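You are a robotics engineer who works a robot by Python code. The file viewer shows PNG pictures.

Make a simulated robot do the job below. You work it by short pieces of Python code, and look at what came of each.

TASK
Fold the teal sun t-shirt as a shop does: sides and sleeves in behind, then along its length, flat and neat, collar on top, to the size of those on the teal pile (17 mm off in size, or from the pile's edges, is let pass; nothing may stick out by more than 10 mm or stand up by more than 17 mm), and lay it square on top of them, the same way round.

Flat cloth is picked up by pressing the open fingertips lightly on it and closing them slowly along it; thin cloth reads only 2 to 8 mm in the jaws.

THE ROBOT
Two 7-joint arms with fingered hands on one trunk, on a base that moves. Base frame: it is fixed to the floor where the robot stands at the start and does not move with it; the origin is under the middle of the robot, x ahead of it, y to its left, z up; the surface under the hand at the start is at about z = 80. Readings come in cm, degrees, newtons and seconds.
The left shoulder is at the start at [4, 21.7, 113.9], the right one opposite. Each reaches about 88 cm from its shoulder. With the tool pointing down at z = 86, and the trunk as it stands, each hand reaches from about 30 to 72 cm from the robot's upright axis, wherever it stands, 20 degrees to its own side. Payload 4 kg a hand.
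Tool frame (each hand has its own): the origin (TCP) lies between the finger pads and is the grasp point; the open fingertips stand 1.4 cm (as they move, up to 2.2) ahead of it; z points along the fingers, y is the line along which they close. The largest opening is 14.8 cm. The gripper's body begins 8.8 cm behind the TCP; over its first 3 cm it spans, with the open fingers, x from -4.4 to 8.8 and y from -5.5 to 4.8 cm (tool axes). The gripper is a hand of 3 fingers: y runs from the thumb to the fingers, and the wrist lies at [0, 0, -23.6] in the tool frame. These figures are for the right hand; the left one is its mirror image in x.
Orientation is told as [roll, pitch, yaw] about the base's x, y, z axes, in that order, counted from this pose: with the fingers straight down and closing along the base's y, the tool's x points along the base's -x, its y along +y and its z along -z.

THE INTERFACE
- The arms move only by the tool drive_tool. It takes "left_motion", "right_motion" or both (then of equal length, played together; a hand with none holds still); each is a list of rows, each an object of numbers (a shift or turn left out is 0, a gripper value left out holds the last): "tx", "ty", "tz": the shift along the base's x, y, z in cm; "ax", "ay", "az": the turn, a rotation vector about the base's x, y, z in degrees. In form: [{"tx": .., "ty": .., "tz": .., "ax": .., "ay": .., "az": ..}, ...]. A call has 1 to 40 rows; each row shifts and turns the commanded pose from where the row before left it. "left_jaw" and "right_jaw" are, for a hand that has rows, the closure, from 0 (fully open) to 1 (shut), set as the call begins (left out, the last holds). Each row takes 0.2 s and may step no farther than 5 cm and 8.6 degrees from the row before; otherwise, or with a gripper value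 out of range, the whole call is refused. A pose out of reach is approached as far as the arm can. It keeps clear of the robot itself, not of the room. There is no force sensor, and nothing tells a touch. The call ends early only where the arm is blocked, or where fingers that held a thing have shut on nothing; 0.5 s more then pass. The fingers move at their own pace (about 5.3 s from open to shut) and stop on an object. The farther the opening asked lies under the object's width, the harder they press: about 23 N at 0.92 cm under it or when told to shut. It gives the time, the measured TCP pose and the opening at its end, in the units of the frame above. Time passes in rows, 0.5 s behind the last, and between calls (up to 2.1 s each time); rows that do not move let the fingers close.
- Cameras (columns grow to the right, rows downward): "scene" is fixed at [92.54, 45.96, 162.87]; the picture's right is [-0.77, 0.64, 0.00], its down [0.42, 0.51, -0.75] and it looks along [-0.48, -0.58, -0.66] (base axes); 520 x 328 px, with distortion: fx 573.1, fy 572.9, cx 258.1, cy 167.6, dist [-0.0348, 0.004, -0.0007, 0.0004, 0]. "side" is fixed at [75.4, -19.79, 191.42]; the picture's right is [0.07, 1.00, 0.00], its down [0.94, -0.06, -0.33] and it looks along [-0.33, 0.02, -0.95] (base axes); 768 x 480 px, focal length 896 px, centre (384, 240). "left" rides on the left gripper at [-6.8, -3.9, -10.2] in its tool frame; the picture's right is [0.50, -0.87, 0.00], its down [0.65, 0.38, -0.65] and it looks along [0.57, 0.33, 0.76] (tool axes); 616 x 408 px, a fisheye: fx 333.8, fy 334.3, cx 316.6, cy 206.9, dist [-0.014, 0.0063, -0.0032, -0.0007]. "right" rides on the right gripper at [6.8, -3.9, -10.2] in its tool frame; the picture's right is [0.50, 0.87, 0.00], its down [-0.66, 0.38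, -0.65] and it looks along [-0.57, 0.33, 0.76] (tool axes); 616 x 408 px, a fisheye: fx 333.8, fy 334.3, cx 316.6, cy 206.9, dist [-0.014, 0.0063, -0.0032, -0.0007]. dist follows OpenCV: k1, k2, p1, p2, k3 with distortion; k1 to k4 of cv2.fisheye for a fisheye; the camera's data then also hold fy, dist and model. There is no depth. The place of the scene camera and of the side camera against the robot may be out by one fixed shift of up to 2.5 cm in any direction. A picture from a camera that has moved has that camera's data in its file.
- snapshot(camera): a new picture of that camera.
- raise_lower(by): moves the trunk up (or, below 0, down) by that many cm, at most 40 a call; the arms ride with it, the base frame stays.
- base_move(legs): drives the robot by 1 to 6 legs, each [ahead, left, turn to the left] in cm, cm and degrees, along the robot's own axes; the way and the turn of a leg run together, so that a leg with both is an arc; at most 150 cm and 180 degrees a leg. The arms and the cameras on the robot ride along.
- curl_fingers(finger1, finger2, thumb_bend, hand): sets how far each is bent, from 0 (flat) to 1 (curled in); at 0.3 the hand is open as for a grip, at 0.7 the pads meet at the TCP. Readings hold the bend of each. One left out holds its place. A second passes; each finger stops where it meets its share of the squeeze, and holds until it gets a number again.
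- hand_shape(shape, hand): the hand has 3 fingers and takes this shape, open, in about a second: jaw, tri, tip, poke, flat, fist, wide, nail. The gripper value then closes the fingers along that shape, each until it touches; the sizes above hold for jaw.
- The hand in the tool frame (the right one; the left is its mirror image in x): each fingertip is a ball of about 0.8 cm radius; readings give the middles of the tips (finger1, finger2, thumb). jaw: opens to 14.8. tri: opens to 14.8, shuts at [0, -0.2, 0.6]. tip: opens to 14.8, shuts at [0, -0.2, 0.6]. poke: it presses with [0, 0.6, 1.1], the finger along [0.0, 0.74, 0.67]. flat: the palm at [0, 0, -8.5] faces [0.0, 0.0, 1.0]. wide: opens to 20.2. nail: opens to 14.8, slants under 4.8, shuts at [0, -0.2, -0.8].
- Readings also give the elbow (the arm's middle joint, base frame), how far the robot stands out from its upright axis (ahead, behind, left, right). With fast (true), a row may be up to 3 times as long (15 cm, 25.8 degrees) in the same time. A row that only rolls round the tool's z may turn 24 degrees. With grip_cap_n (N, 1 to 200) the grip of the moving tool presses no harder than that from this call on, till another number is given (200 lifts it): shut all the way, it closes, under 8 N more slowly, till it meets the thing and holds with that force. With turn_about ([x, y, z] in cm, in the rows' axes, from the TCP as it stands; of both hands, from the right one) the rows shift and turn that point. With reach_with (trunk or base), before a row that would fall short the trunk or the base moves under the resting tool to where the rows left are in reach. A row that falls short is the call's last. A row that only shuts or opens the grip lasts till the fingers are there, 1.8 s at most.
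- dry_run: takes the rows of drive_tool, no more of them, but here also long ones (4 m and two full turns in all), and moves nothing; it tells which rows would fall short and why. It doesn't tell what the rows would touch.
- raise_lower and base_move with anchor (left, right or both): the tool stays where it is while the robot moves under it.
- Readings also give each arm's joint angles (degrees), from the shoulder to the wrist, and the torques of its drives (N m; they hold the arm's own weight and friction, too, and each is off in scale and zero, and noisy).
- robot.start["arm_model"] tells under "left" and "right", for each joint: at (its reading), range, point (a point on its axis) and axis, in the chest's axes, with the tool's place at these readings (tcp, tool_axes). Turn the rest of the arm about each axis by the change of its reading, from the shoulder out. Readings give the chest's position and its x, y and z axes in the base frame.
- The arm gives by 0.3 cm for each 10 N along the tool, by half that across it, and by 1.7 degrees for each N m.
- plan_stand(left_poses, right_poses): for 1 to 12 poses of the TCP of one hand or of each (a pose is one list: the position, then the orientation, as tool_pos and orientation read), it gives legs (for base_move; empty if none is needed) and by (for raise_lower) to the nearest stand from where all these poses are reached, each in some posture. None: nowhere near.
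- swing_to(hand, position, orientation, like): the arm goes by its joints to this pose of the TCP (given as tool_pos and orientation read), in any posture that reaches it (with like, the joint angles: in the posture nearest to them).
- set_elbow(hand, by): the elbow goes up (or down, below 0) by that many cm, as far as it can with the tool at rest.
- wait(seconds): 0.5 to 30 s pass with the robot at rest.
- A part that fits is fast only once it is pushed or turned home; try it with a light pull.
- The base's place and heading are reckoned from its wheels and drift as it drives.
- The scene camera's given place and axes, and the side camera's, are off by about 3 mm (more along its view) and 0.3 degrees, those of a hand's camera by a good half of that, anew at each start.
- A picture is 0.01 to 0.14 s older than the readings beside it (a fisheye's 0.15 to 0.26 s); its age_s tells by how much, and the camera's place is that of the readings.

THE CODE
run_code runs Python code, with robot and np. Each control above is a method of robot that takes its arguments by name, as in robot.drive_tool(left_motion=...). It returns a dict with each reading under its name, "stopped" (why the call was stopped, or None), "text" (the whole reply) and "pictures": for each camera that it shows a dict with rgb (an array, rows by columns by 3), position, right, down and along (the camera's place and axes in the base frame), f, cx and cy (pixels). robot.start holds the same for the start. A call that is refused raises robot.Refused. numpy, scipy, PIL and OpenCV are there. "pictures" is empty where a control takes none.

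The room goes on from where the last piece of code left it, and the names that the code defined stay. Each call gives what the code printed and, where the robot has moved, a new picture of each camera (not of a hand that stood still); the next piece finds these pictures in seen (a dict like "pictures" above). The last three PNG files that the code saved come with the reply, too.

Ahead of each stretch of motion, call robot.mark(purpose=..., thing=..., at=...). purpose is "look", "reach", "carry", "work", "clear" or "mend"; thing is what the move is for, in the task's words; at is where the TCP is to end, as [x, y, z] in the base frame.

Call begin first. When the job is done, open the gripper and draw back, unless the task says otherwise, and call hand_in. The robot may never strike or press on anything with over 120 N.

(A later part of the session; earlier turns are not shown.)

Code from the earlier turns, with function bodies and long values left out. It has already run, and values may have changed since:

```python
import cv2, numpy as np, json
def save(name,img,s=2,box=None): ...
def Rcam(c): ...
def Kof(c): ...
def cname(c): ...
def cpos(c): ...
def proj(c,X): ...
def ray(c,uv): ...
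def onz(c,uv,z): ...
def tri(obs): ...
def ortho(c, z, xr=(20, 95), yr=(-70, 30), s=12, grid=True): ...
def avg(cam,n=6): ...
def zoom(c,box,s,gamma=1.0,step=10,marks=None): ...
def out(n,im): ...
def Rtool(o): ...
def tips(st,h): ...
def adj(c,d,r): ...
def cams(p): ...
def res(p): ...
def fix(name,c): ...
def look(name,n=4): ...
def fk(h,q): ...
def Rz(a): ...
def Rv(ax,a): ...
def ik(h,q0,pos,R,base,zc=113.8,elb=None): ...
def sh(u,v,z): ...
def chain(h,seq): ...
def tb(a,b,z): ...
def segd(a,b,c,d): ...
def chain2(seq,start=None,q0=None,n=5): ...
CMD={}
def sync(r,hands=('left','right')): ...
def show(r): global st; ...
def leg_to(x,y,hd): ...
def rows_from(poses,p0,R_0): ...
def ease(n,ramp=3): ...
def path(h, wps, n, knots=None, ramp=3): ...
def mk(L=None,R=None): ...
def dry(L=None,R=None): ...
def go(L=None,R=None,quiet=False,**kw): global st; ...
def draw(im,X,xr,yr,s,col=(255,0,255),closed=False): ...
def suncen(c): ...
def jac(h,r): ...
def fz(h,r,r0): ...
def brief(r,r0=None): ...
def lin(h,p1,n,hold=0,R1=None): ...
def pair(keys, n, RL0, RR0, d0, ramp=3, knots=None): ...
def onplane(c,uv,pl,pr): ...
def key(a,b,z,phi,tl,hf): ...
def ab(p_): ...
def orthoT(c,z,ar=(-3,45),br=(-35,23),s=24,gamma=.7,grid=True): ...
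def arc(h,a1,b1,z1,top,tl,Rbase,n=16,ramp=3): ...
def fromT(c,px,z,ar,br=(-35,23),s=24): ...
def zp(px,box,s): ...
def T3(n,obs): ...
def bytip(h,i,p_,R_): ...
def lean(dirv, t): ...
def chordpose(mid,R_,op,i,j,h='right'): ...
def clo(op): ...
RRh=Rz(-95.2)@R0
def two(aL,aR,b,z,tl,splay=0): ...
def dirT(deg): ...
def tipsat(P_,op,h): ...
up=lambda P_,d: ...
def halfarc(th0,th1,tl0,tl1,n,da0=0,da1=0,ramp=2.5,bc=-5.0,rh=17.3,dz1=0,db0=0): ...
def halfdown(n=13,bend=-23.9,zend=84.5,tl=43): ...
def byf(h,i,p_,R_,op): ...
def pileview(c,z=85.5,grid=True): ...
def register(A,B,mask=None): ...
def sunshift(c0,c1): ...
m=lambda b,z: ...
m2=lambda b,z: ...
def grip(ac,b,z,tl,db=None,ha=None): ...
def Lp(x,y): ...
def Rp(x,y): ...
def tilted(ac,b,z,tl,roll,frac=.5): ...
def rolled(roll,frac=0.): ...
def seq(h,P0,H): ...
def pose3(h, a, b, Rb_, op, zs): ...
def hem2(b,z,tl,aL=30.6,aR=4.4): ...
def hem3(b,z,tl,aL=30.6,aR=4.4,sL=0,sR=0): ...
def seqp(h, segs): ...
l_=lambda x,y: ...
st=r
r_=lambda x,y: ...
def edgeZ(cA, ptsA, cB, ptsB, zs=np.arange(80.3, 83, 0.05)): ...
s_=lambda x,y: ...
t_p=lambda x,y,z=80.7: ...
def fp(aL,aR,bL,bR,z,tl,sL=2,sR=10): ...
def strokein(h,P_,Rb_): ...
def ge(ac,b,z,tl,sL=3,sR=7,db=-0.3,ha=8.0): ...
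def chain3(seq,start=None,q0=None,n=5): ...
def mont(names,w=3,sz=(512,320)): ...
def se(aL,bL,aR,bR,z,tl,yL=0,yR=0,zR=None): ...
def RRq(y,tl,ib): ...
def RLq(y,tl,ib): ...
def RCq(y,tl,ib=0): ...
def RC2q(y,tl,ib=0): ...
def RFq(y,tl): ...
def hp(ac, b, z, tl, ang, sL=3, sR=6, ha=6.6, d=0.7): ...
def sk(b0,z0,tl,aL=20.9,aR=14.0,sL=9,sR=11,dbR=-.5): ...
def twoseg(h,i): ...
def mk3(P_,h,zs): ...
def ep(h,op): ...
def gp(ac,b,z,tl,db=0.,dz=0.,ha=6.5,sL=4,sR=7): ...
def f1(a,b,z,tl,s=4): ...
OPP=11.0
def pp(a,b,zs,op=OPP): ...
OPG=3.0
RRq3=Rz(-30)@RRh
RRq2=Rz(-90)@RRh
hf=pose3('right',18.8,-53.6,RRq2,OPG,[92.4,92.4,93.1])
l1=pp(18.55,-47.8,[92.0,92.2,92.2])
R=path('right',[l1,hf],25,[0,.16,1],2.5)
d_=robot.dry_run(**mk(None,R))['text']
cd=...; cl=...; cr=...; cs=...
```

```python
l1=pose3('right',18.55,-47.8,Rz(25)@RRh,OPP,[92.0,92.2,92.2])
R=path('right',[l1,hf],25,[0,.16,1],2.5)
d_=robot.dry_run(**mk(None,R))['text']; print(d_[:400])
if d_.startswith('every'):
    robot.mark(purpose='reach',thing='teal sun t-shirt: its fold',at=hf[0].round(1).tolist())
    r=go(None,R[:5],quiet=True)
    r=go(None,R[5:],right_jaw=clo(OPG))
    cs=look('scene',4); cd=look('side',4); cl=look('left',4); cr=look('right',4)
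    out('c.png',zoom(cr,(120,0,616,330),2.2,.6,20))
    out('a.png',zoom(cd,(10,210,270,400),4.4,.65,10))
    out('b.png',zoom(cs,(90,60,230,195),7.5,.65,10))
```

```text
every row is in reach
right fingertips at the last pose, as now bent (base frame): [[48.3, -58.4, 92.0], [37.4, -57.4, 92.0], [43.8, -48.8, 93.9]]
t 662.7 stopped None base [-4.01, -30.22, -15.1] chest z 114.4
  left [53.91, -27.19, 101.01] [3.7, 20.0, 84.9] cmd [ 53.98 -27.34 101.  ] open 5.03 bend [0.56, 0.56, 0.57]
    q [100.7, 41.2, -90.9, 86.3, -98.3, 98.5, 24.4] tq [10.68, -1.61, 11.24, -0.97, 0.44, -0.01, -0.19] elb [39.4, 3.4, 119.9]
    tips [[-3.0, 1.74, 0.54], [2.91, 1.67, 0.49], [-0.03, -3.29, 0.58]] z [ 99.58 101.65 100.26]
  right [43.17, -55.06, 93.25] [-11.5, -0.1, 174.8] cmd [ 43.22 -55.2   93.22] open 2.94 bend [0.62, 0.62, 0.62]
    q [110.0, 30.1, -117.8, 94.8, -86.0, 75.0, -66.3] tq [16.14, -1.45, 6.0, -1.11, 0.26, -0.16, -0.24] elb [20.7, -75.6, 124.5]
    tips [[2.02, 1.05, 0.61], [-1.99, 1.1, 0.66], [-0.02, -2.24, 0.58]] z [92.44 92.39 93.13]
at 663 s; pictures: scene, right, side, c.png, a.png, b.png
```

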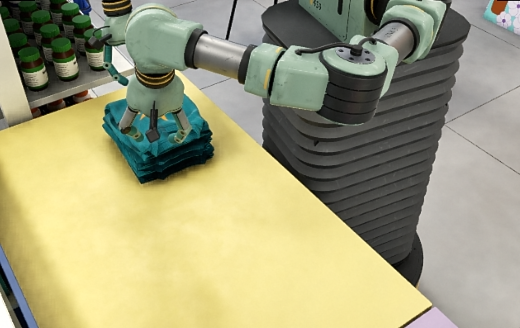

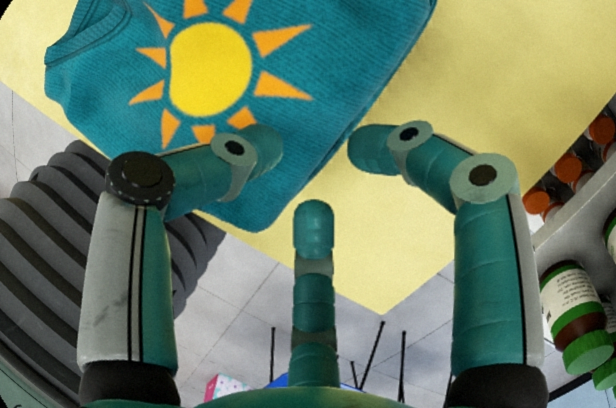

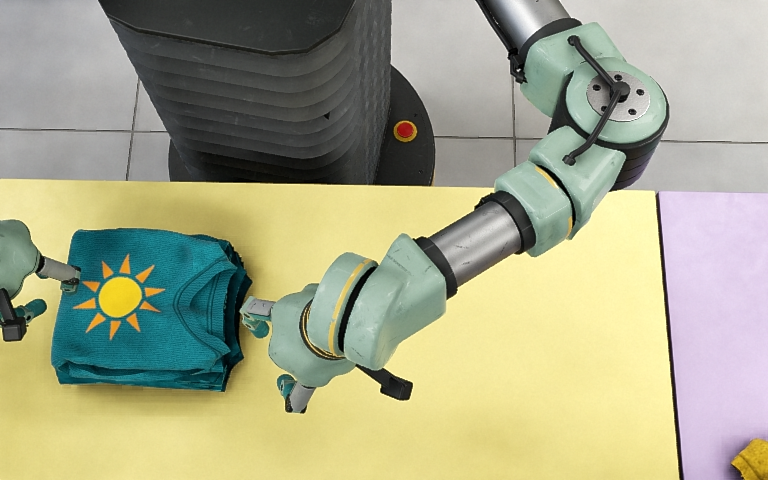

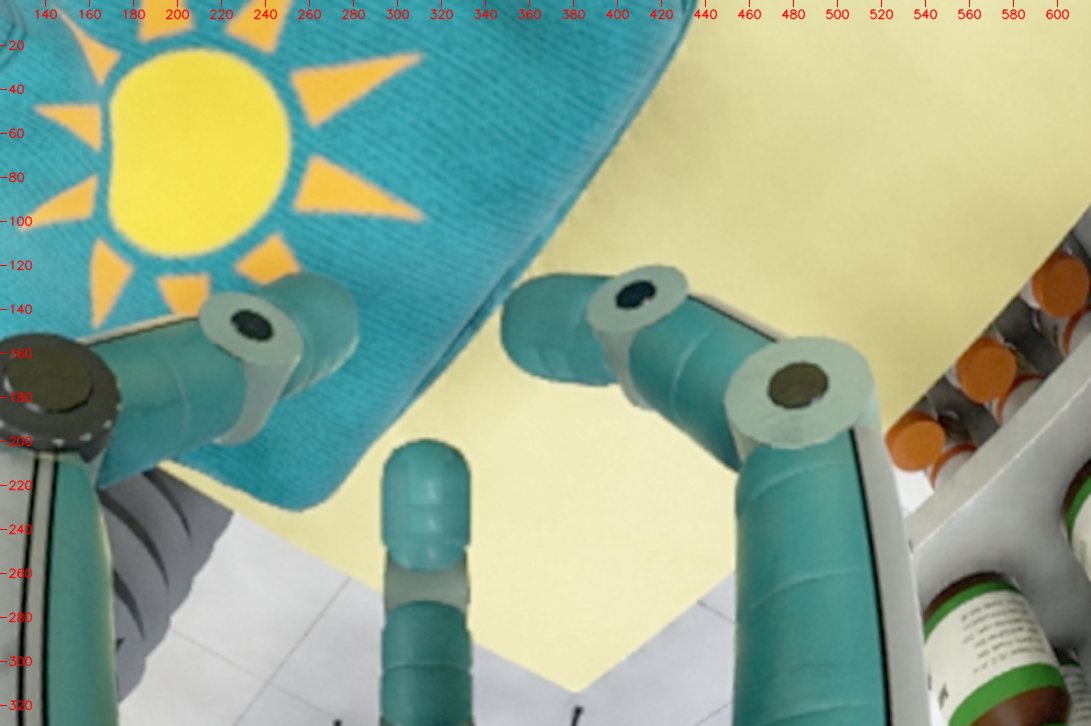

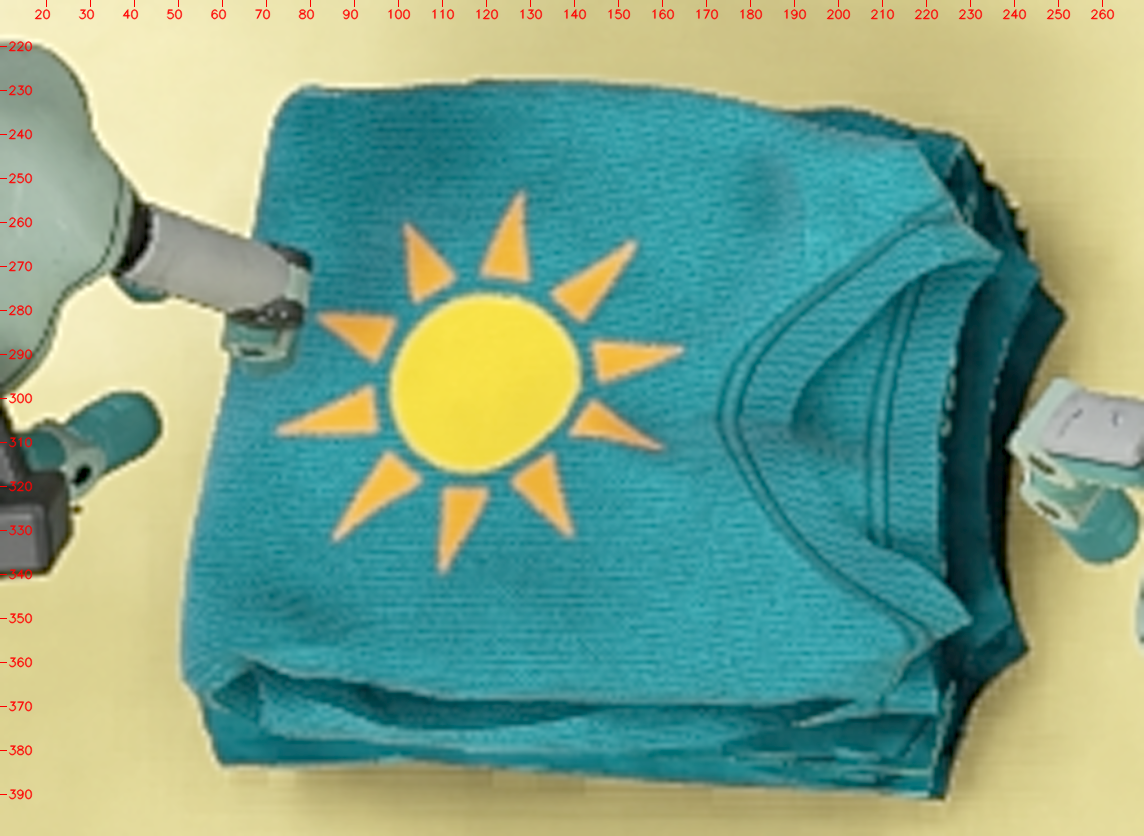

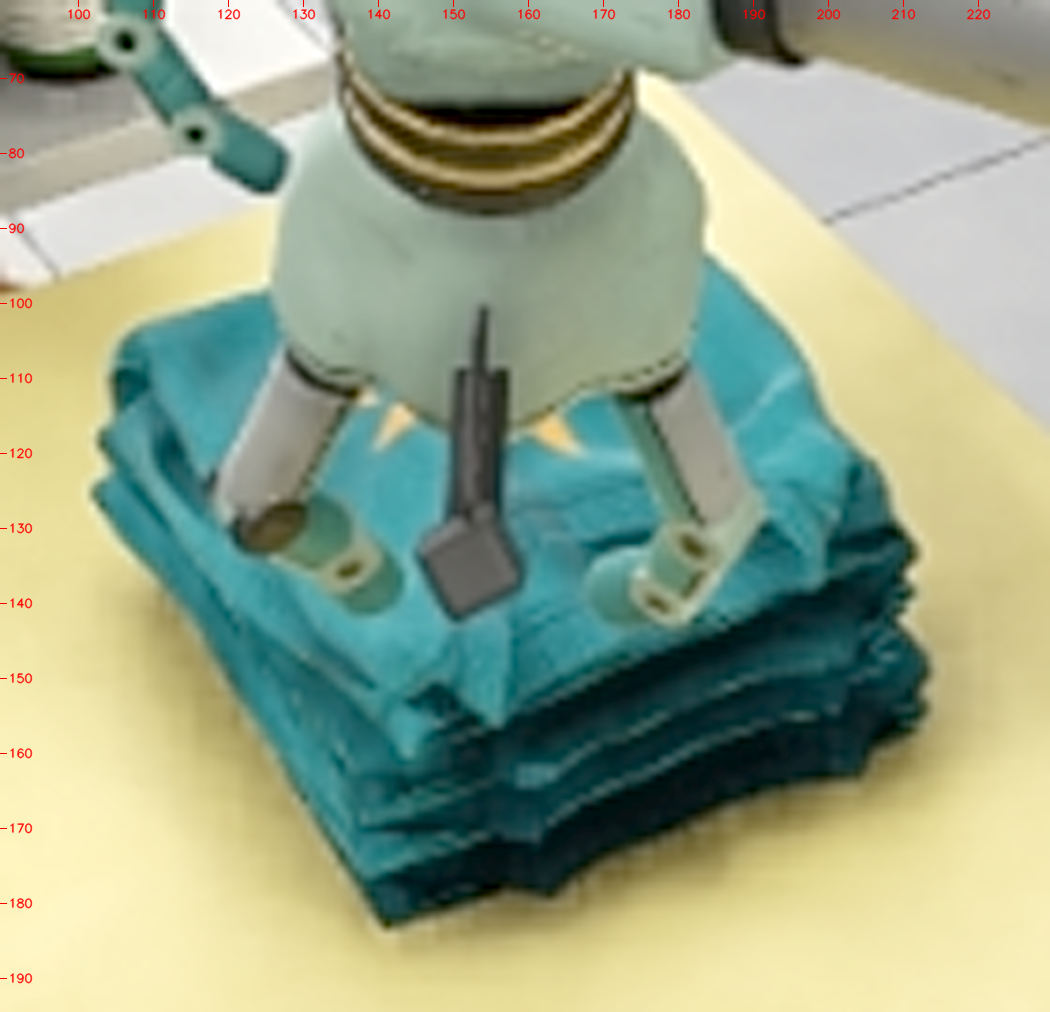

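```python
T3('D',[(cd,(72,308)),(cr,(314,99))]); T3('E',[(cd,(84.5,332.5)),(cr,(312.5,24.5))])
T3('J',[(cd,(154.5,264)),(cr,(128,104))]); T3('I',[(cd,(165,289)),(cr,(134.5,48))]); T3('A',[(cd,(128,253)),(cr,(163,149))])
T3('near corner',[(cd,(75,233)),(cr,(257,231))])
# fold edge: silhouettes of the side and right cameras, as tangents in the (b,z) plane
for nm,uv_s,uv_r in [('far',(53.5,343),(400,57)),('mid',(61,295),(338,140)),('near',(69,250),(283,210))]:
    print(nm,'side',[ab(onz(cd,uv_s,z)).round(2).tolist() for z in (87,88,89)],'right',[ab(onz(cr,uv_r,z)).round(2).tolist() for z in (87,88,89)])
out('a.png',np.hstack([orthoT(cd,87.7,(7,31),(-58,-44),36),orthoT(cr,87.7,(7,31),(-58,-44),36)]))
```

```text
D [ 20.08 -51.91  89.09] [0.09, 0.09]
E [ 23.04 -50.07  89.19] [0.12, 0.12]
J [ 14.52 -42.68  89.27] [0.12, 0.12]
I [ 17.33 -41.39  88.23] [0.13, 0.13]
A [ 13.27 -45.91  89.53] [0.11, 0.11]
near corner [ 10.36 -53.11  88.23] [0.04, 0.04]
far side [[23.78, -54.32, 87.0], [23.99, -53.95, 88.0], [24.21, -53.57, 89.0]] right [[23.81, -54.28, 87.0], [23.91, -54.14, 88.0], [24.0, -54.0, 89.0]]
mid side [[17.88, -54.25, 87.0], [18.14, -53.87, 88.0], [18.41, -53.49, 89.0]] right [[18.13, -54.19, 87.0], [18.57, -54.06, 88.0], [19.0, -53.92, 89.0]]
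near side [[12.14, -54.05, 87.0], [12.46, -53.68, 88.0], [12.78, -53.3, 89.0]] right [[11.98, -53.87, 87.0], [12.78, -53.75, 88.0], [13.58, -53.64, 89.0]]
at 663 s; pictures: a.png
```

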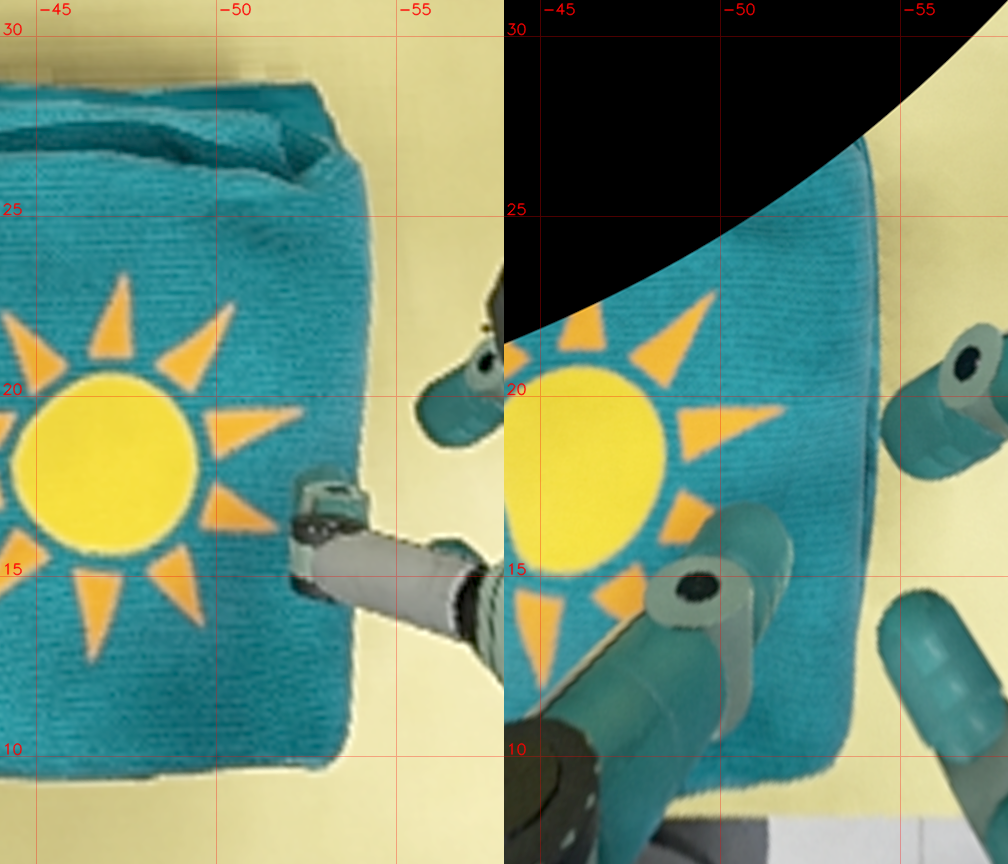

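```python
def fold_pose(op,bf,zf,zt,a=18.6):
    r_=(op+1.6)/2; return pose3('right',a,bf+r_/2,RRq2,op,[zf,zf,zt])
def press(op,bf,zf0,dzt,give=.2,zmin=86.8,a=18.6):
    zf=zf0
    while True:
        g_=st['right_tool_pos'][2]-CMD['right'][0][2]; print('zf',round(zf,2),'give',round(g_,2),tips(st,'right')[:,2].round(2))
        if g_>=give or zf<=zmin: return zf
        zf=max(zmin,zf-.35); go(None,path('right',[fold_pose(op,bf,zf,zf+dzt,a)],2,None,1),quiet=True)
P1=fold_pose(3.0,-52.2,90.6,91.1); P2=fold_pose(3.0,-52.5,87.6,88.1)
print(tipsat(P2,3.0,'right'))
robot.mark(purpose='work',thing='teal sun t-shirt: pat the fold flat',at=P2[0].round(1).tolist())
r=go(None,path('right',[P1,P2],10,[0,.5,1],2),quiet=True)
zf=press(3.0,-52.5,87.6,.5,give=.22,zmin=86.9)
cd=look('side',3); cr=look('right',3); cs=look('scene',3)
out('c.png',zoom(cr,(60,0,560,330),2.2,.6,20))
out('a.png',zoom(cd,(10,210,270,400),4.4,.65,10))
```

```text
[[ 20.59 -52.49  87.6 ]
 [ 16.61 -52.49  87.6 ]
 [ 18.6  -49.07  88.1 ]]
zf 87.6 give 0.22 [87.89 87.87 88.33]
zf 87.25 give 0.49 [87.82 87.78 88.24]
at 666 s; pictures: scene, right, side, c.png, a.png
```

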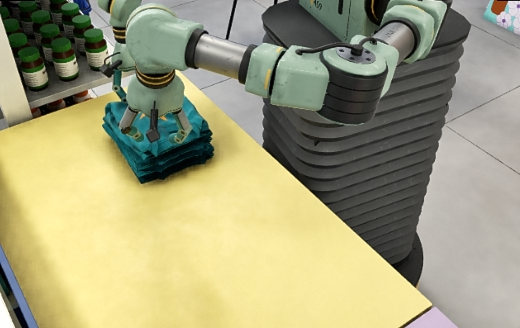

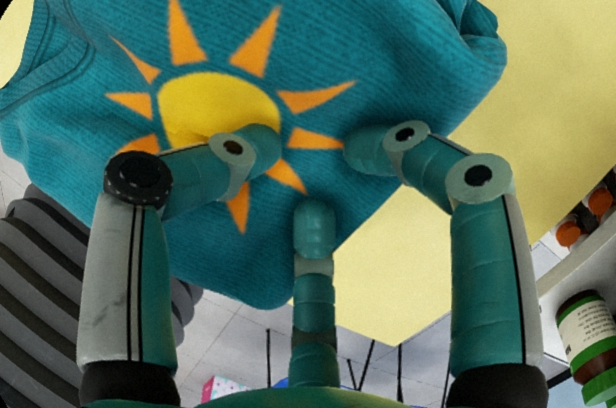

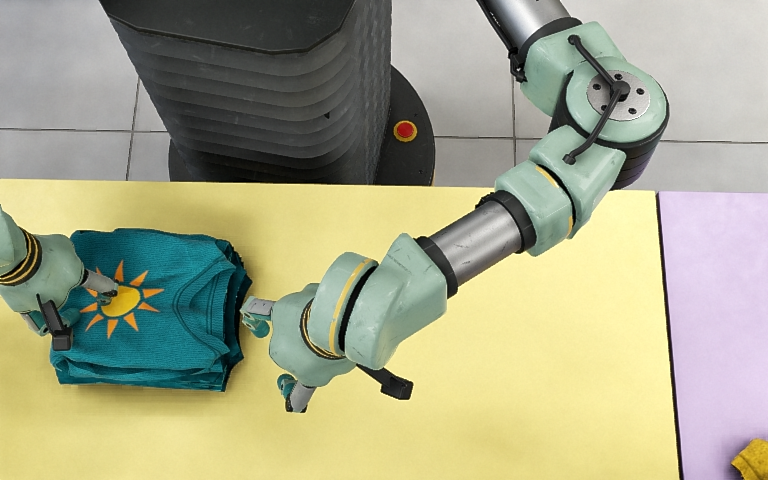

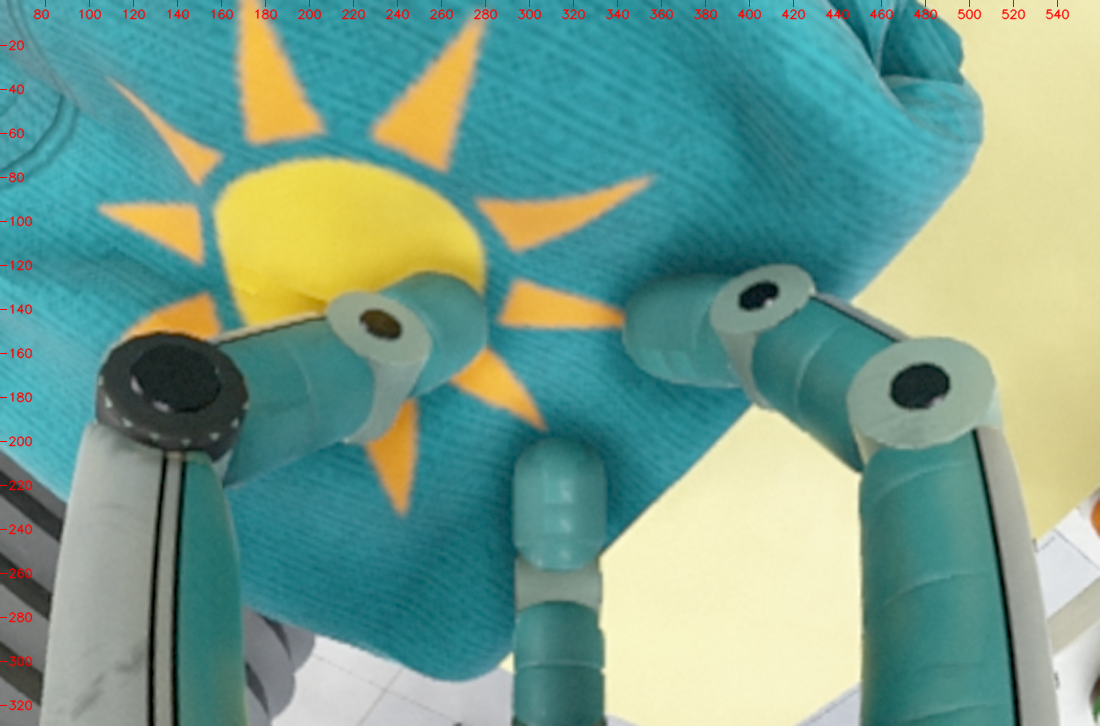

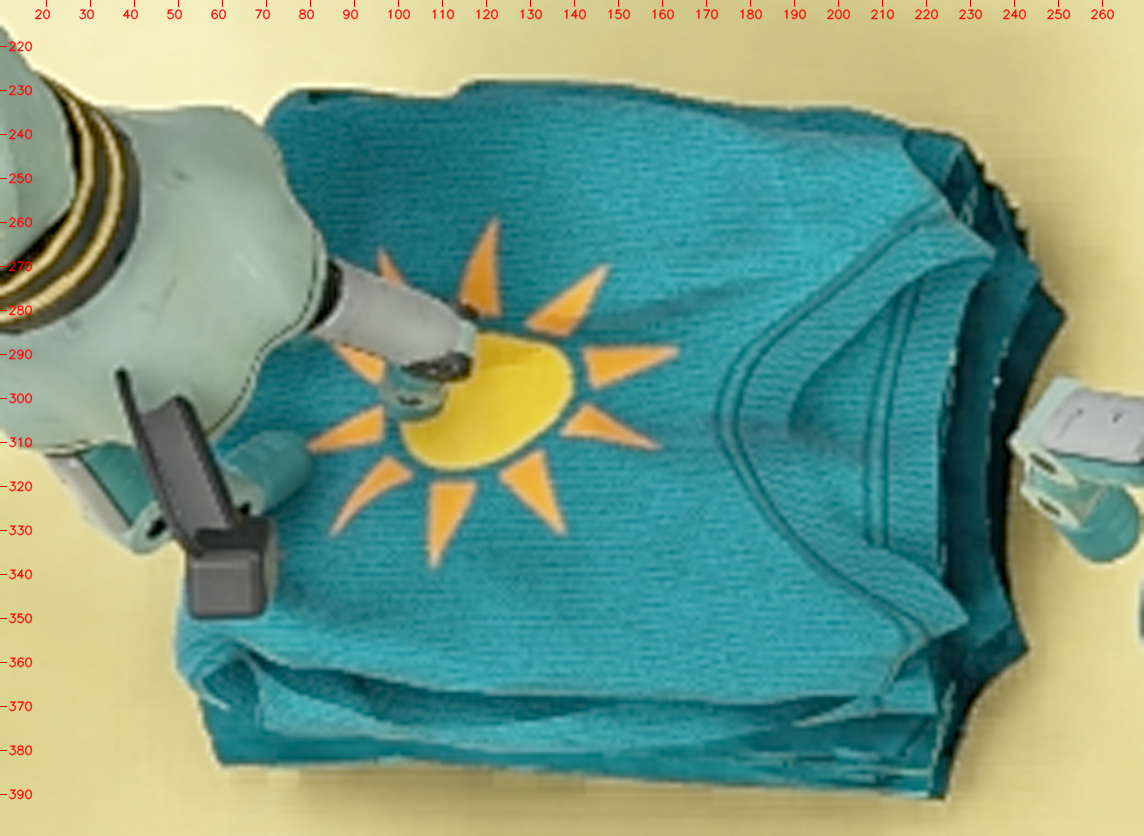

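```python
OPW=13.2
U1=fold_pose(3.0,-52.5,91.0,91.4); U2=fold_pose(OPW,-51.9,92.0,92.3,18.3); U3=fold_pose(OPW,-52.2,87.9,88.2,18.3)
print(tipsat(U3,OPW,'right'))
robot.mark(purpose='work',thing='teal sun t-shirt: pat the fold flat',at=U3[0].round(1).tolist())
r=go(None,path('right',[U1],4,None,1.5),quiet=True)
R=seqp('right',[([U2],17,None,3)])
d_=robot.dry_run(**mk(None,R))['text']; print(d_[:200])
r=go(None,R,right_jaw=clo(OPW))
cd=look('side',3); cr=look('right',3); cs=look('scene',3)
out('c.png',zoom(cr,(0,0,616,330),1.8,.6,20,marks=[tb(t[0],t[1],89) for t in tipsat(U3,OPW,'right')]))
out('a.png',zoom(cd,(10,210,270,400),4.4,.65,10,marks=[tb(t[0],t[1],89) for t in tipsat(U3,OPW,'right')]))
```

```text
[[ 24.71 -52.2   87.9 ]
 [ 11.89 -52.2   87.9 ]
 [ 18.3  -41.1   88.2 ]]
every row is in reach
right fingertips at the last pose, as now bent (base frame): [[45.1, -50.9, 92.1], [41.1, -50.5, 92.1], [43.4, -47.2, 92.2]]
t 671.2 stopped None base [-4.01, -30.22, -15.1] chest z 114.4
  left [53.93, -27.14, 101.0] [3.7, 20.1, 84.9] cmd [ 53.98 -27.34 101.  ] open 5.03 bend [0.56, 0.56, 0.57]
    q [100.7, 41.2, -90.9, 86.3, -98.3, 98.5, 24.4] tq [10.41, -1.54, 11.22, -0.82, 0.46, -0.04, -0.2] elb [39.4, 3.4, 119.9]
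    tips [[-3.0, 1.74, 0.54], [2.91, 1.67, 0.49], [-0.03, -3.29, 0.58]] z [ 99.57 101.64 100.25]
  right [43.25, -49.49, 92.79] [-1.4, 0.0, 174.6] cmd [ 43.22 -49.67  92.7 ] open 13.16 bend [0.34, 0.34, 0.34]
    q [112.0, 17.8, -119.3, 95.4, -91.1, 77.9, -54.0] tq [17.29, 0.15, 5.79, -1.25, 0.05, 0.01, -0.19] elb [24.6, -69.1, 126.4]
    tips [[6.39, 3.72, 0.67], [-6.41, 3.68, 0.64], [0.04, -7.38, 0.73]] z [92.03 92.06 92.24]
at 671 s; pictures: scene, right, side, c.png, a.png
```

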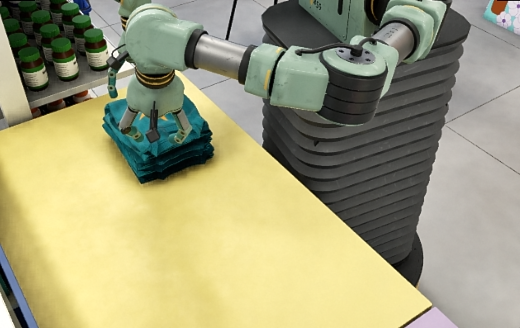

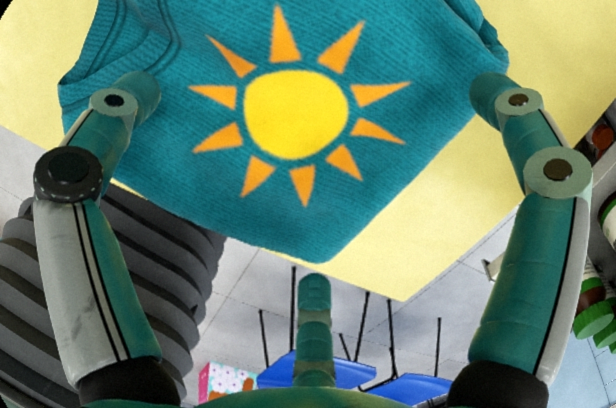

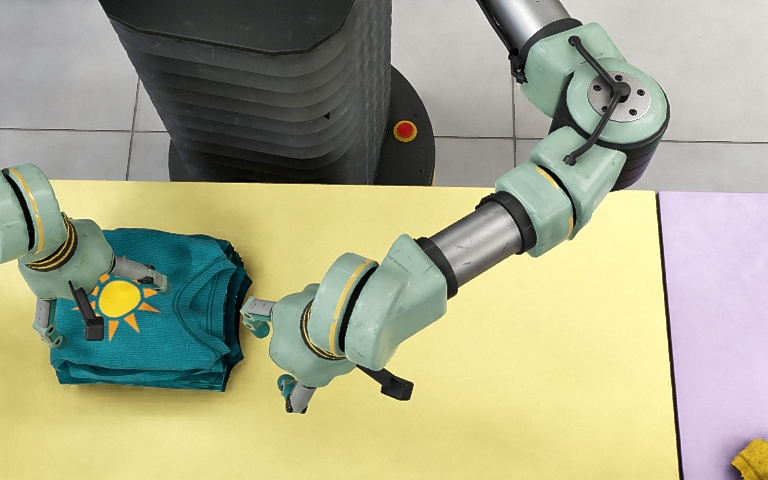

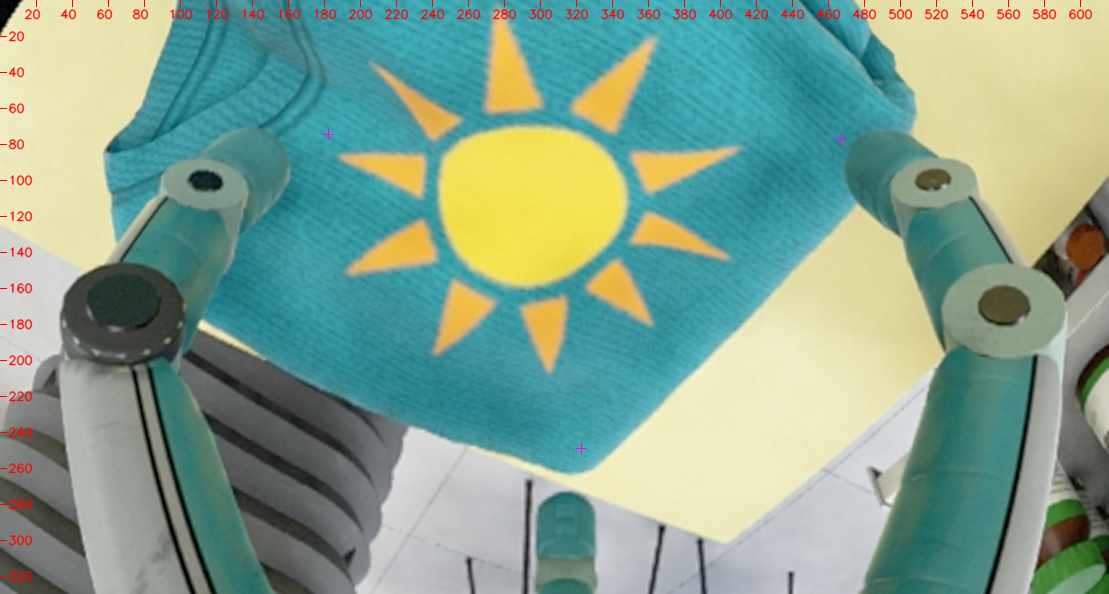

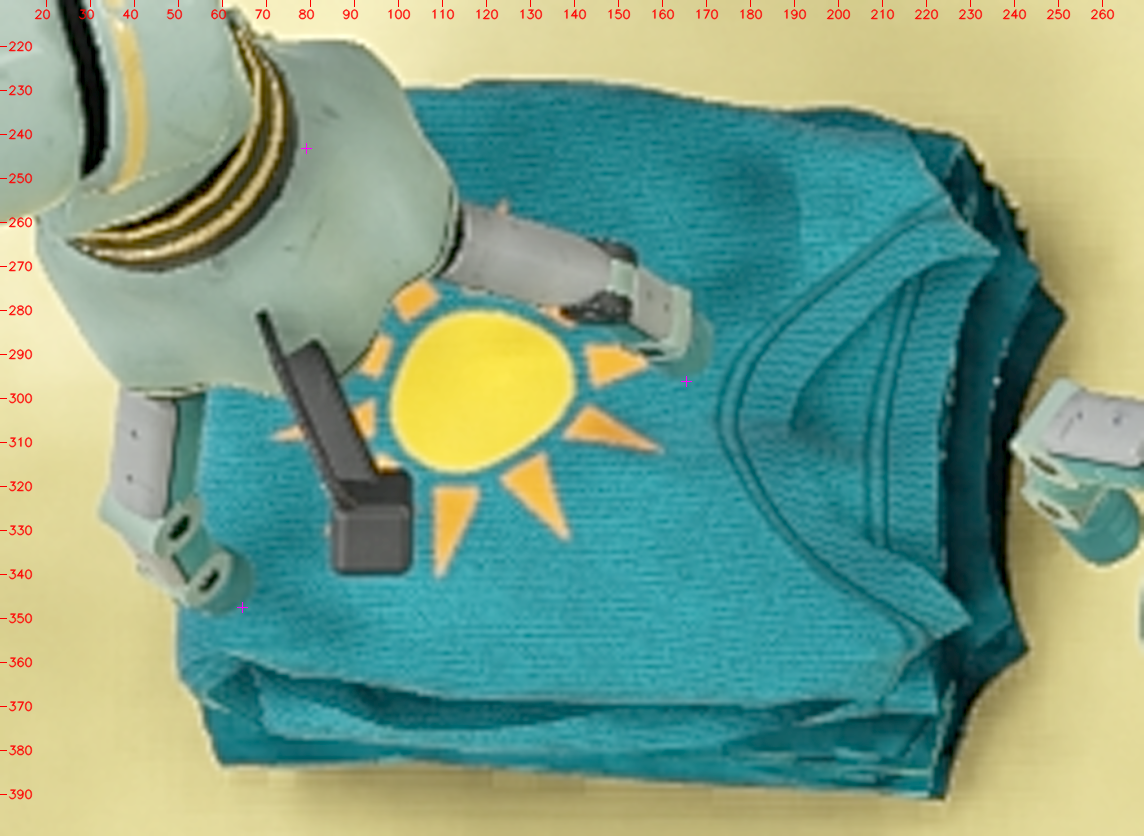

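```python
U3=fold_pose(OPW,-52.2,87.7,88.3,18.3)
r=go(None,path('right',[U3],7,None,2),quiet=True)
print('give',st['right_tool_pos'][2]-CMD['right'][0][2],tips(st,'right')[:,2])
cd=look('side',2); cr=look('right',2); cs=look('scene',2)
out('c.png',zoom(cr,(0,0,616,330),1.8,.6,20))
out('a.png',zoom(cd,(10,210,270,400),4.4,.65,10))
out('b.png',zoom(cs,(90,60,230,195),7.5,.65,10))
```

```text
give 0.2608771932490157 [87.89 87.98 88.4 ]
at 673 s; pictures: scene, right, side, c.png, a.png, b.png
```

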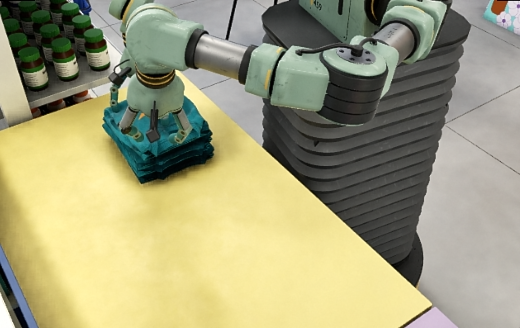

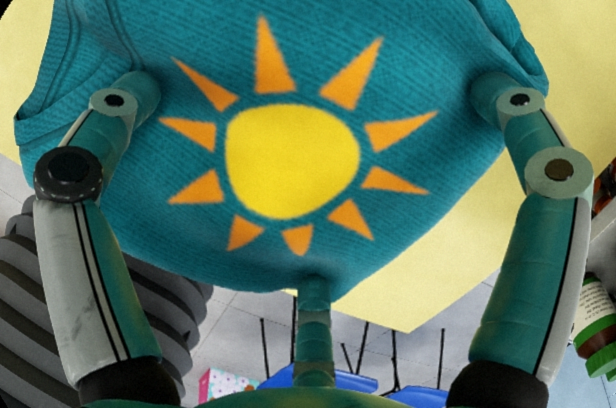

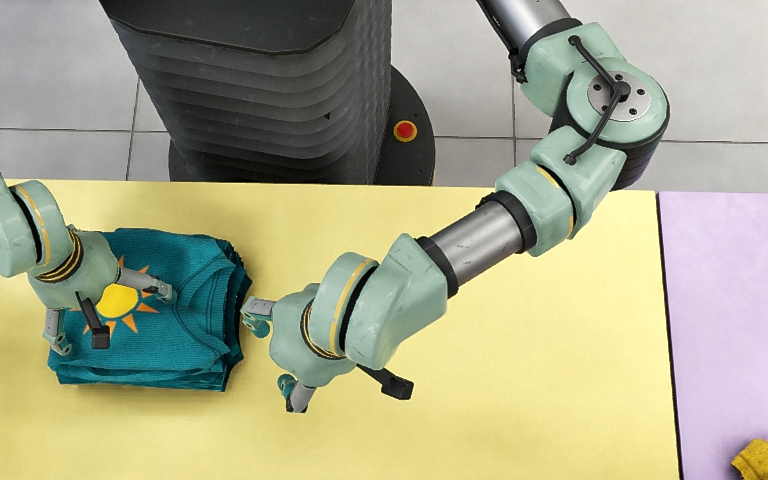

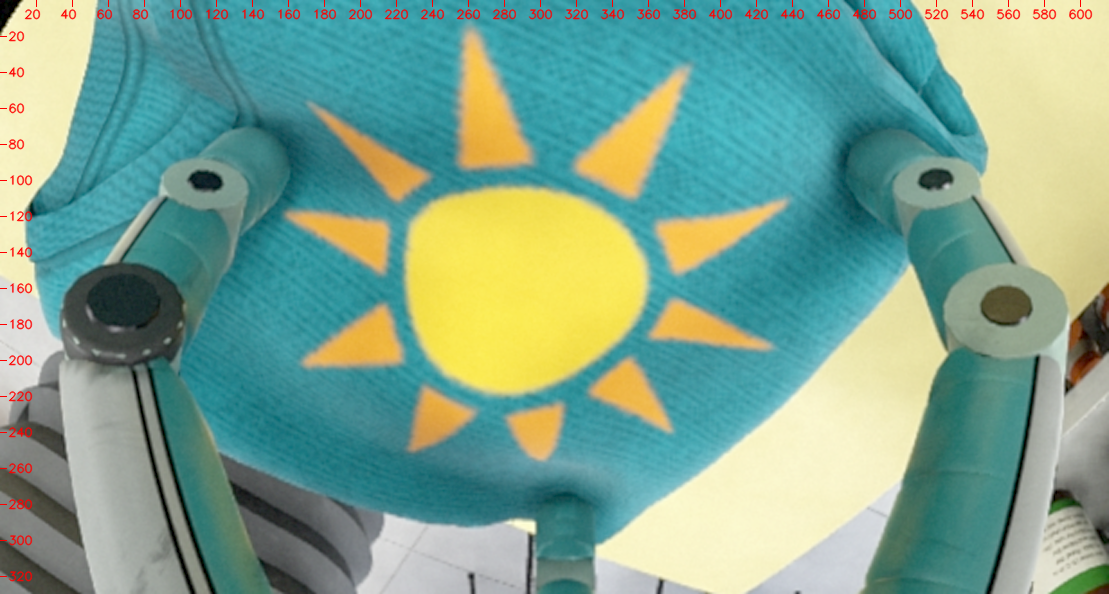

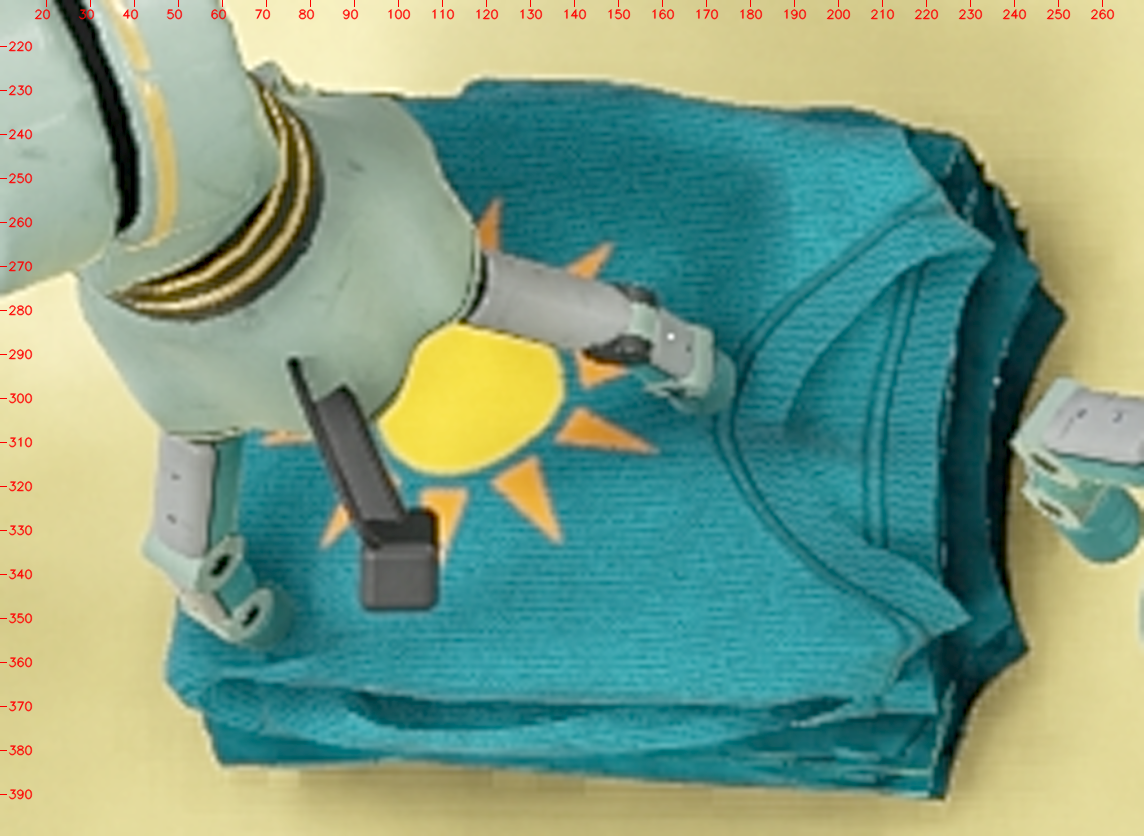

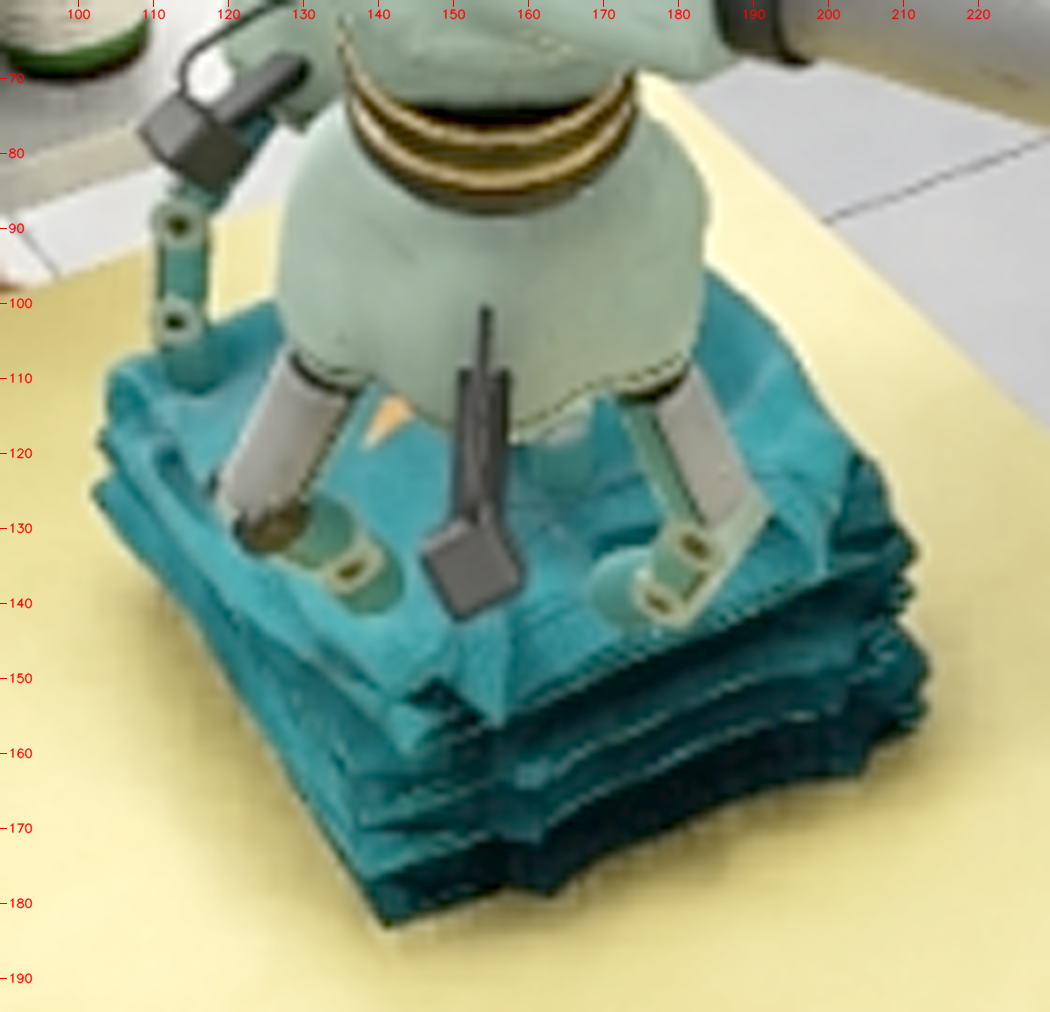

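```python
P1=fold_pose(OPW,-52.2,92.5,92.9,18.3)
P2=(tb(3,-40,101),RRh)
Rp=seqp('right',[([P1,(tb(16,-47,97),Rz(15)@RRq2),P2],22,[0,.22,.42,1],3)])
dry(R=Rp)
robot.mark(purpose='clear',thing='teal sun t-shirt',at=list(map(float,P2[0])))
r=go(R=Rp,right_jaw=clo(13.2))
cd=look('side',6); cs=look('scene',6); cl=look('left',4); cr=look('right',4)
out('a.png',zoom(cd,(40,210,270,400),5,.7)); out('b.png',zoom(cs,(90,60,230,195),7,.7)); out('c.png',zoom(cr,(0,0,616,408),2,.7,50))
```

```text
every row is in reach
right fingertips at the last pose, as now bent (base frame): [[33.0, -33.9, 100.5], [31.8, -46.8, 100.5], [21.4, -39.3, 100.4]]
t 678.2 stopped None base [-4.01, -30.22, -15.1] chest z 114.28
  left [53.93, -27.14, 101.0] [3.7, 20.1, 84.9] cmd [ 53.98 -27.34 101.  ] open 5.03 bend [0.56, 0.56, 0.57]
    q [100.8, 41.1, -90.9, 86.1, -98.2, 98.7, 24.3] tq [10.36, -1.76, 11.14, -0.91, 0.43, -0.04, -0.18] elb [39.4, 3.3, 119.8]
    tips [[-3.0, 1.74, 0.54], [2.91, 1.67, 0.49], [-0.03, -3.29, 0.58]] z [ 99.57 101.64 100.25]
  right [28.73, -39.92, 101.09] [0.0, -0.3, -95.5] cmd [ 28.72 -40.11 101.  ] open 13.1 bend [0.34, 0.35, 0.35]
    q [124.7, 13.6, -106.6, 121.8, -86.5, 80.2, -114.5] tq [12.48, 1.82, 4.96, -1.69, 0.18, 0.03, -0.16] elb [22.2, -65.4, 134.3]
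    tips [[6.39, 3.72, 0.67], [-6.44, 3.7, 0.58], [0.04, -7.38, 0.73]] z [100.39 100.54 100.36]
at 678 s; pictures: scene, right, side, a.png, b.png, c.png
```

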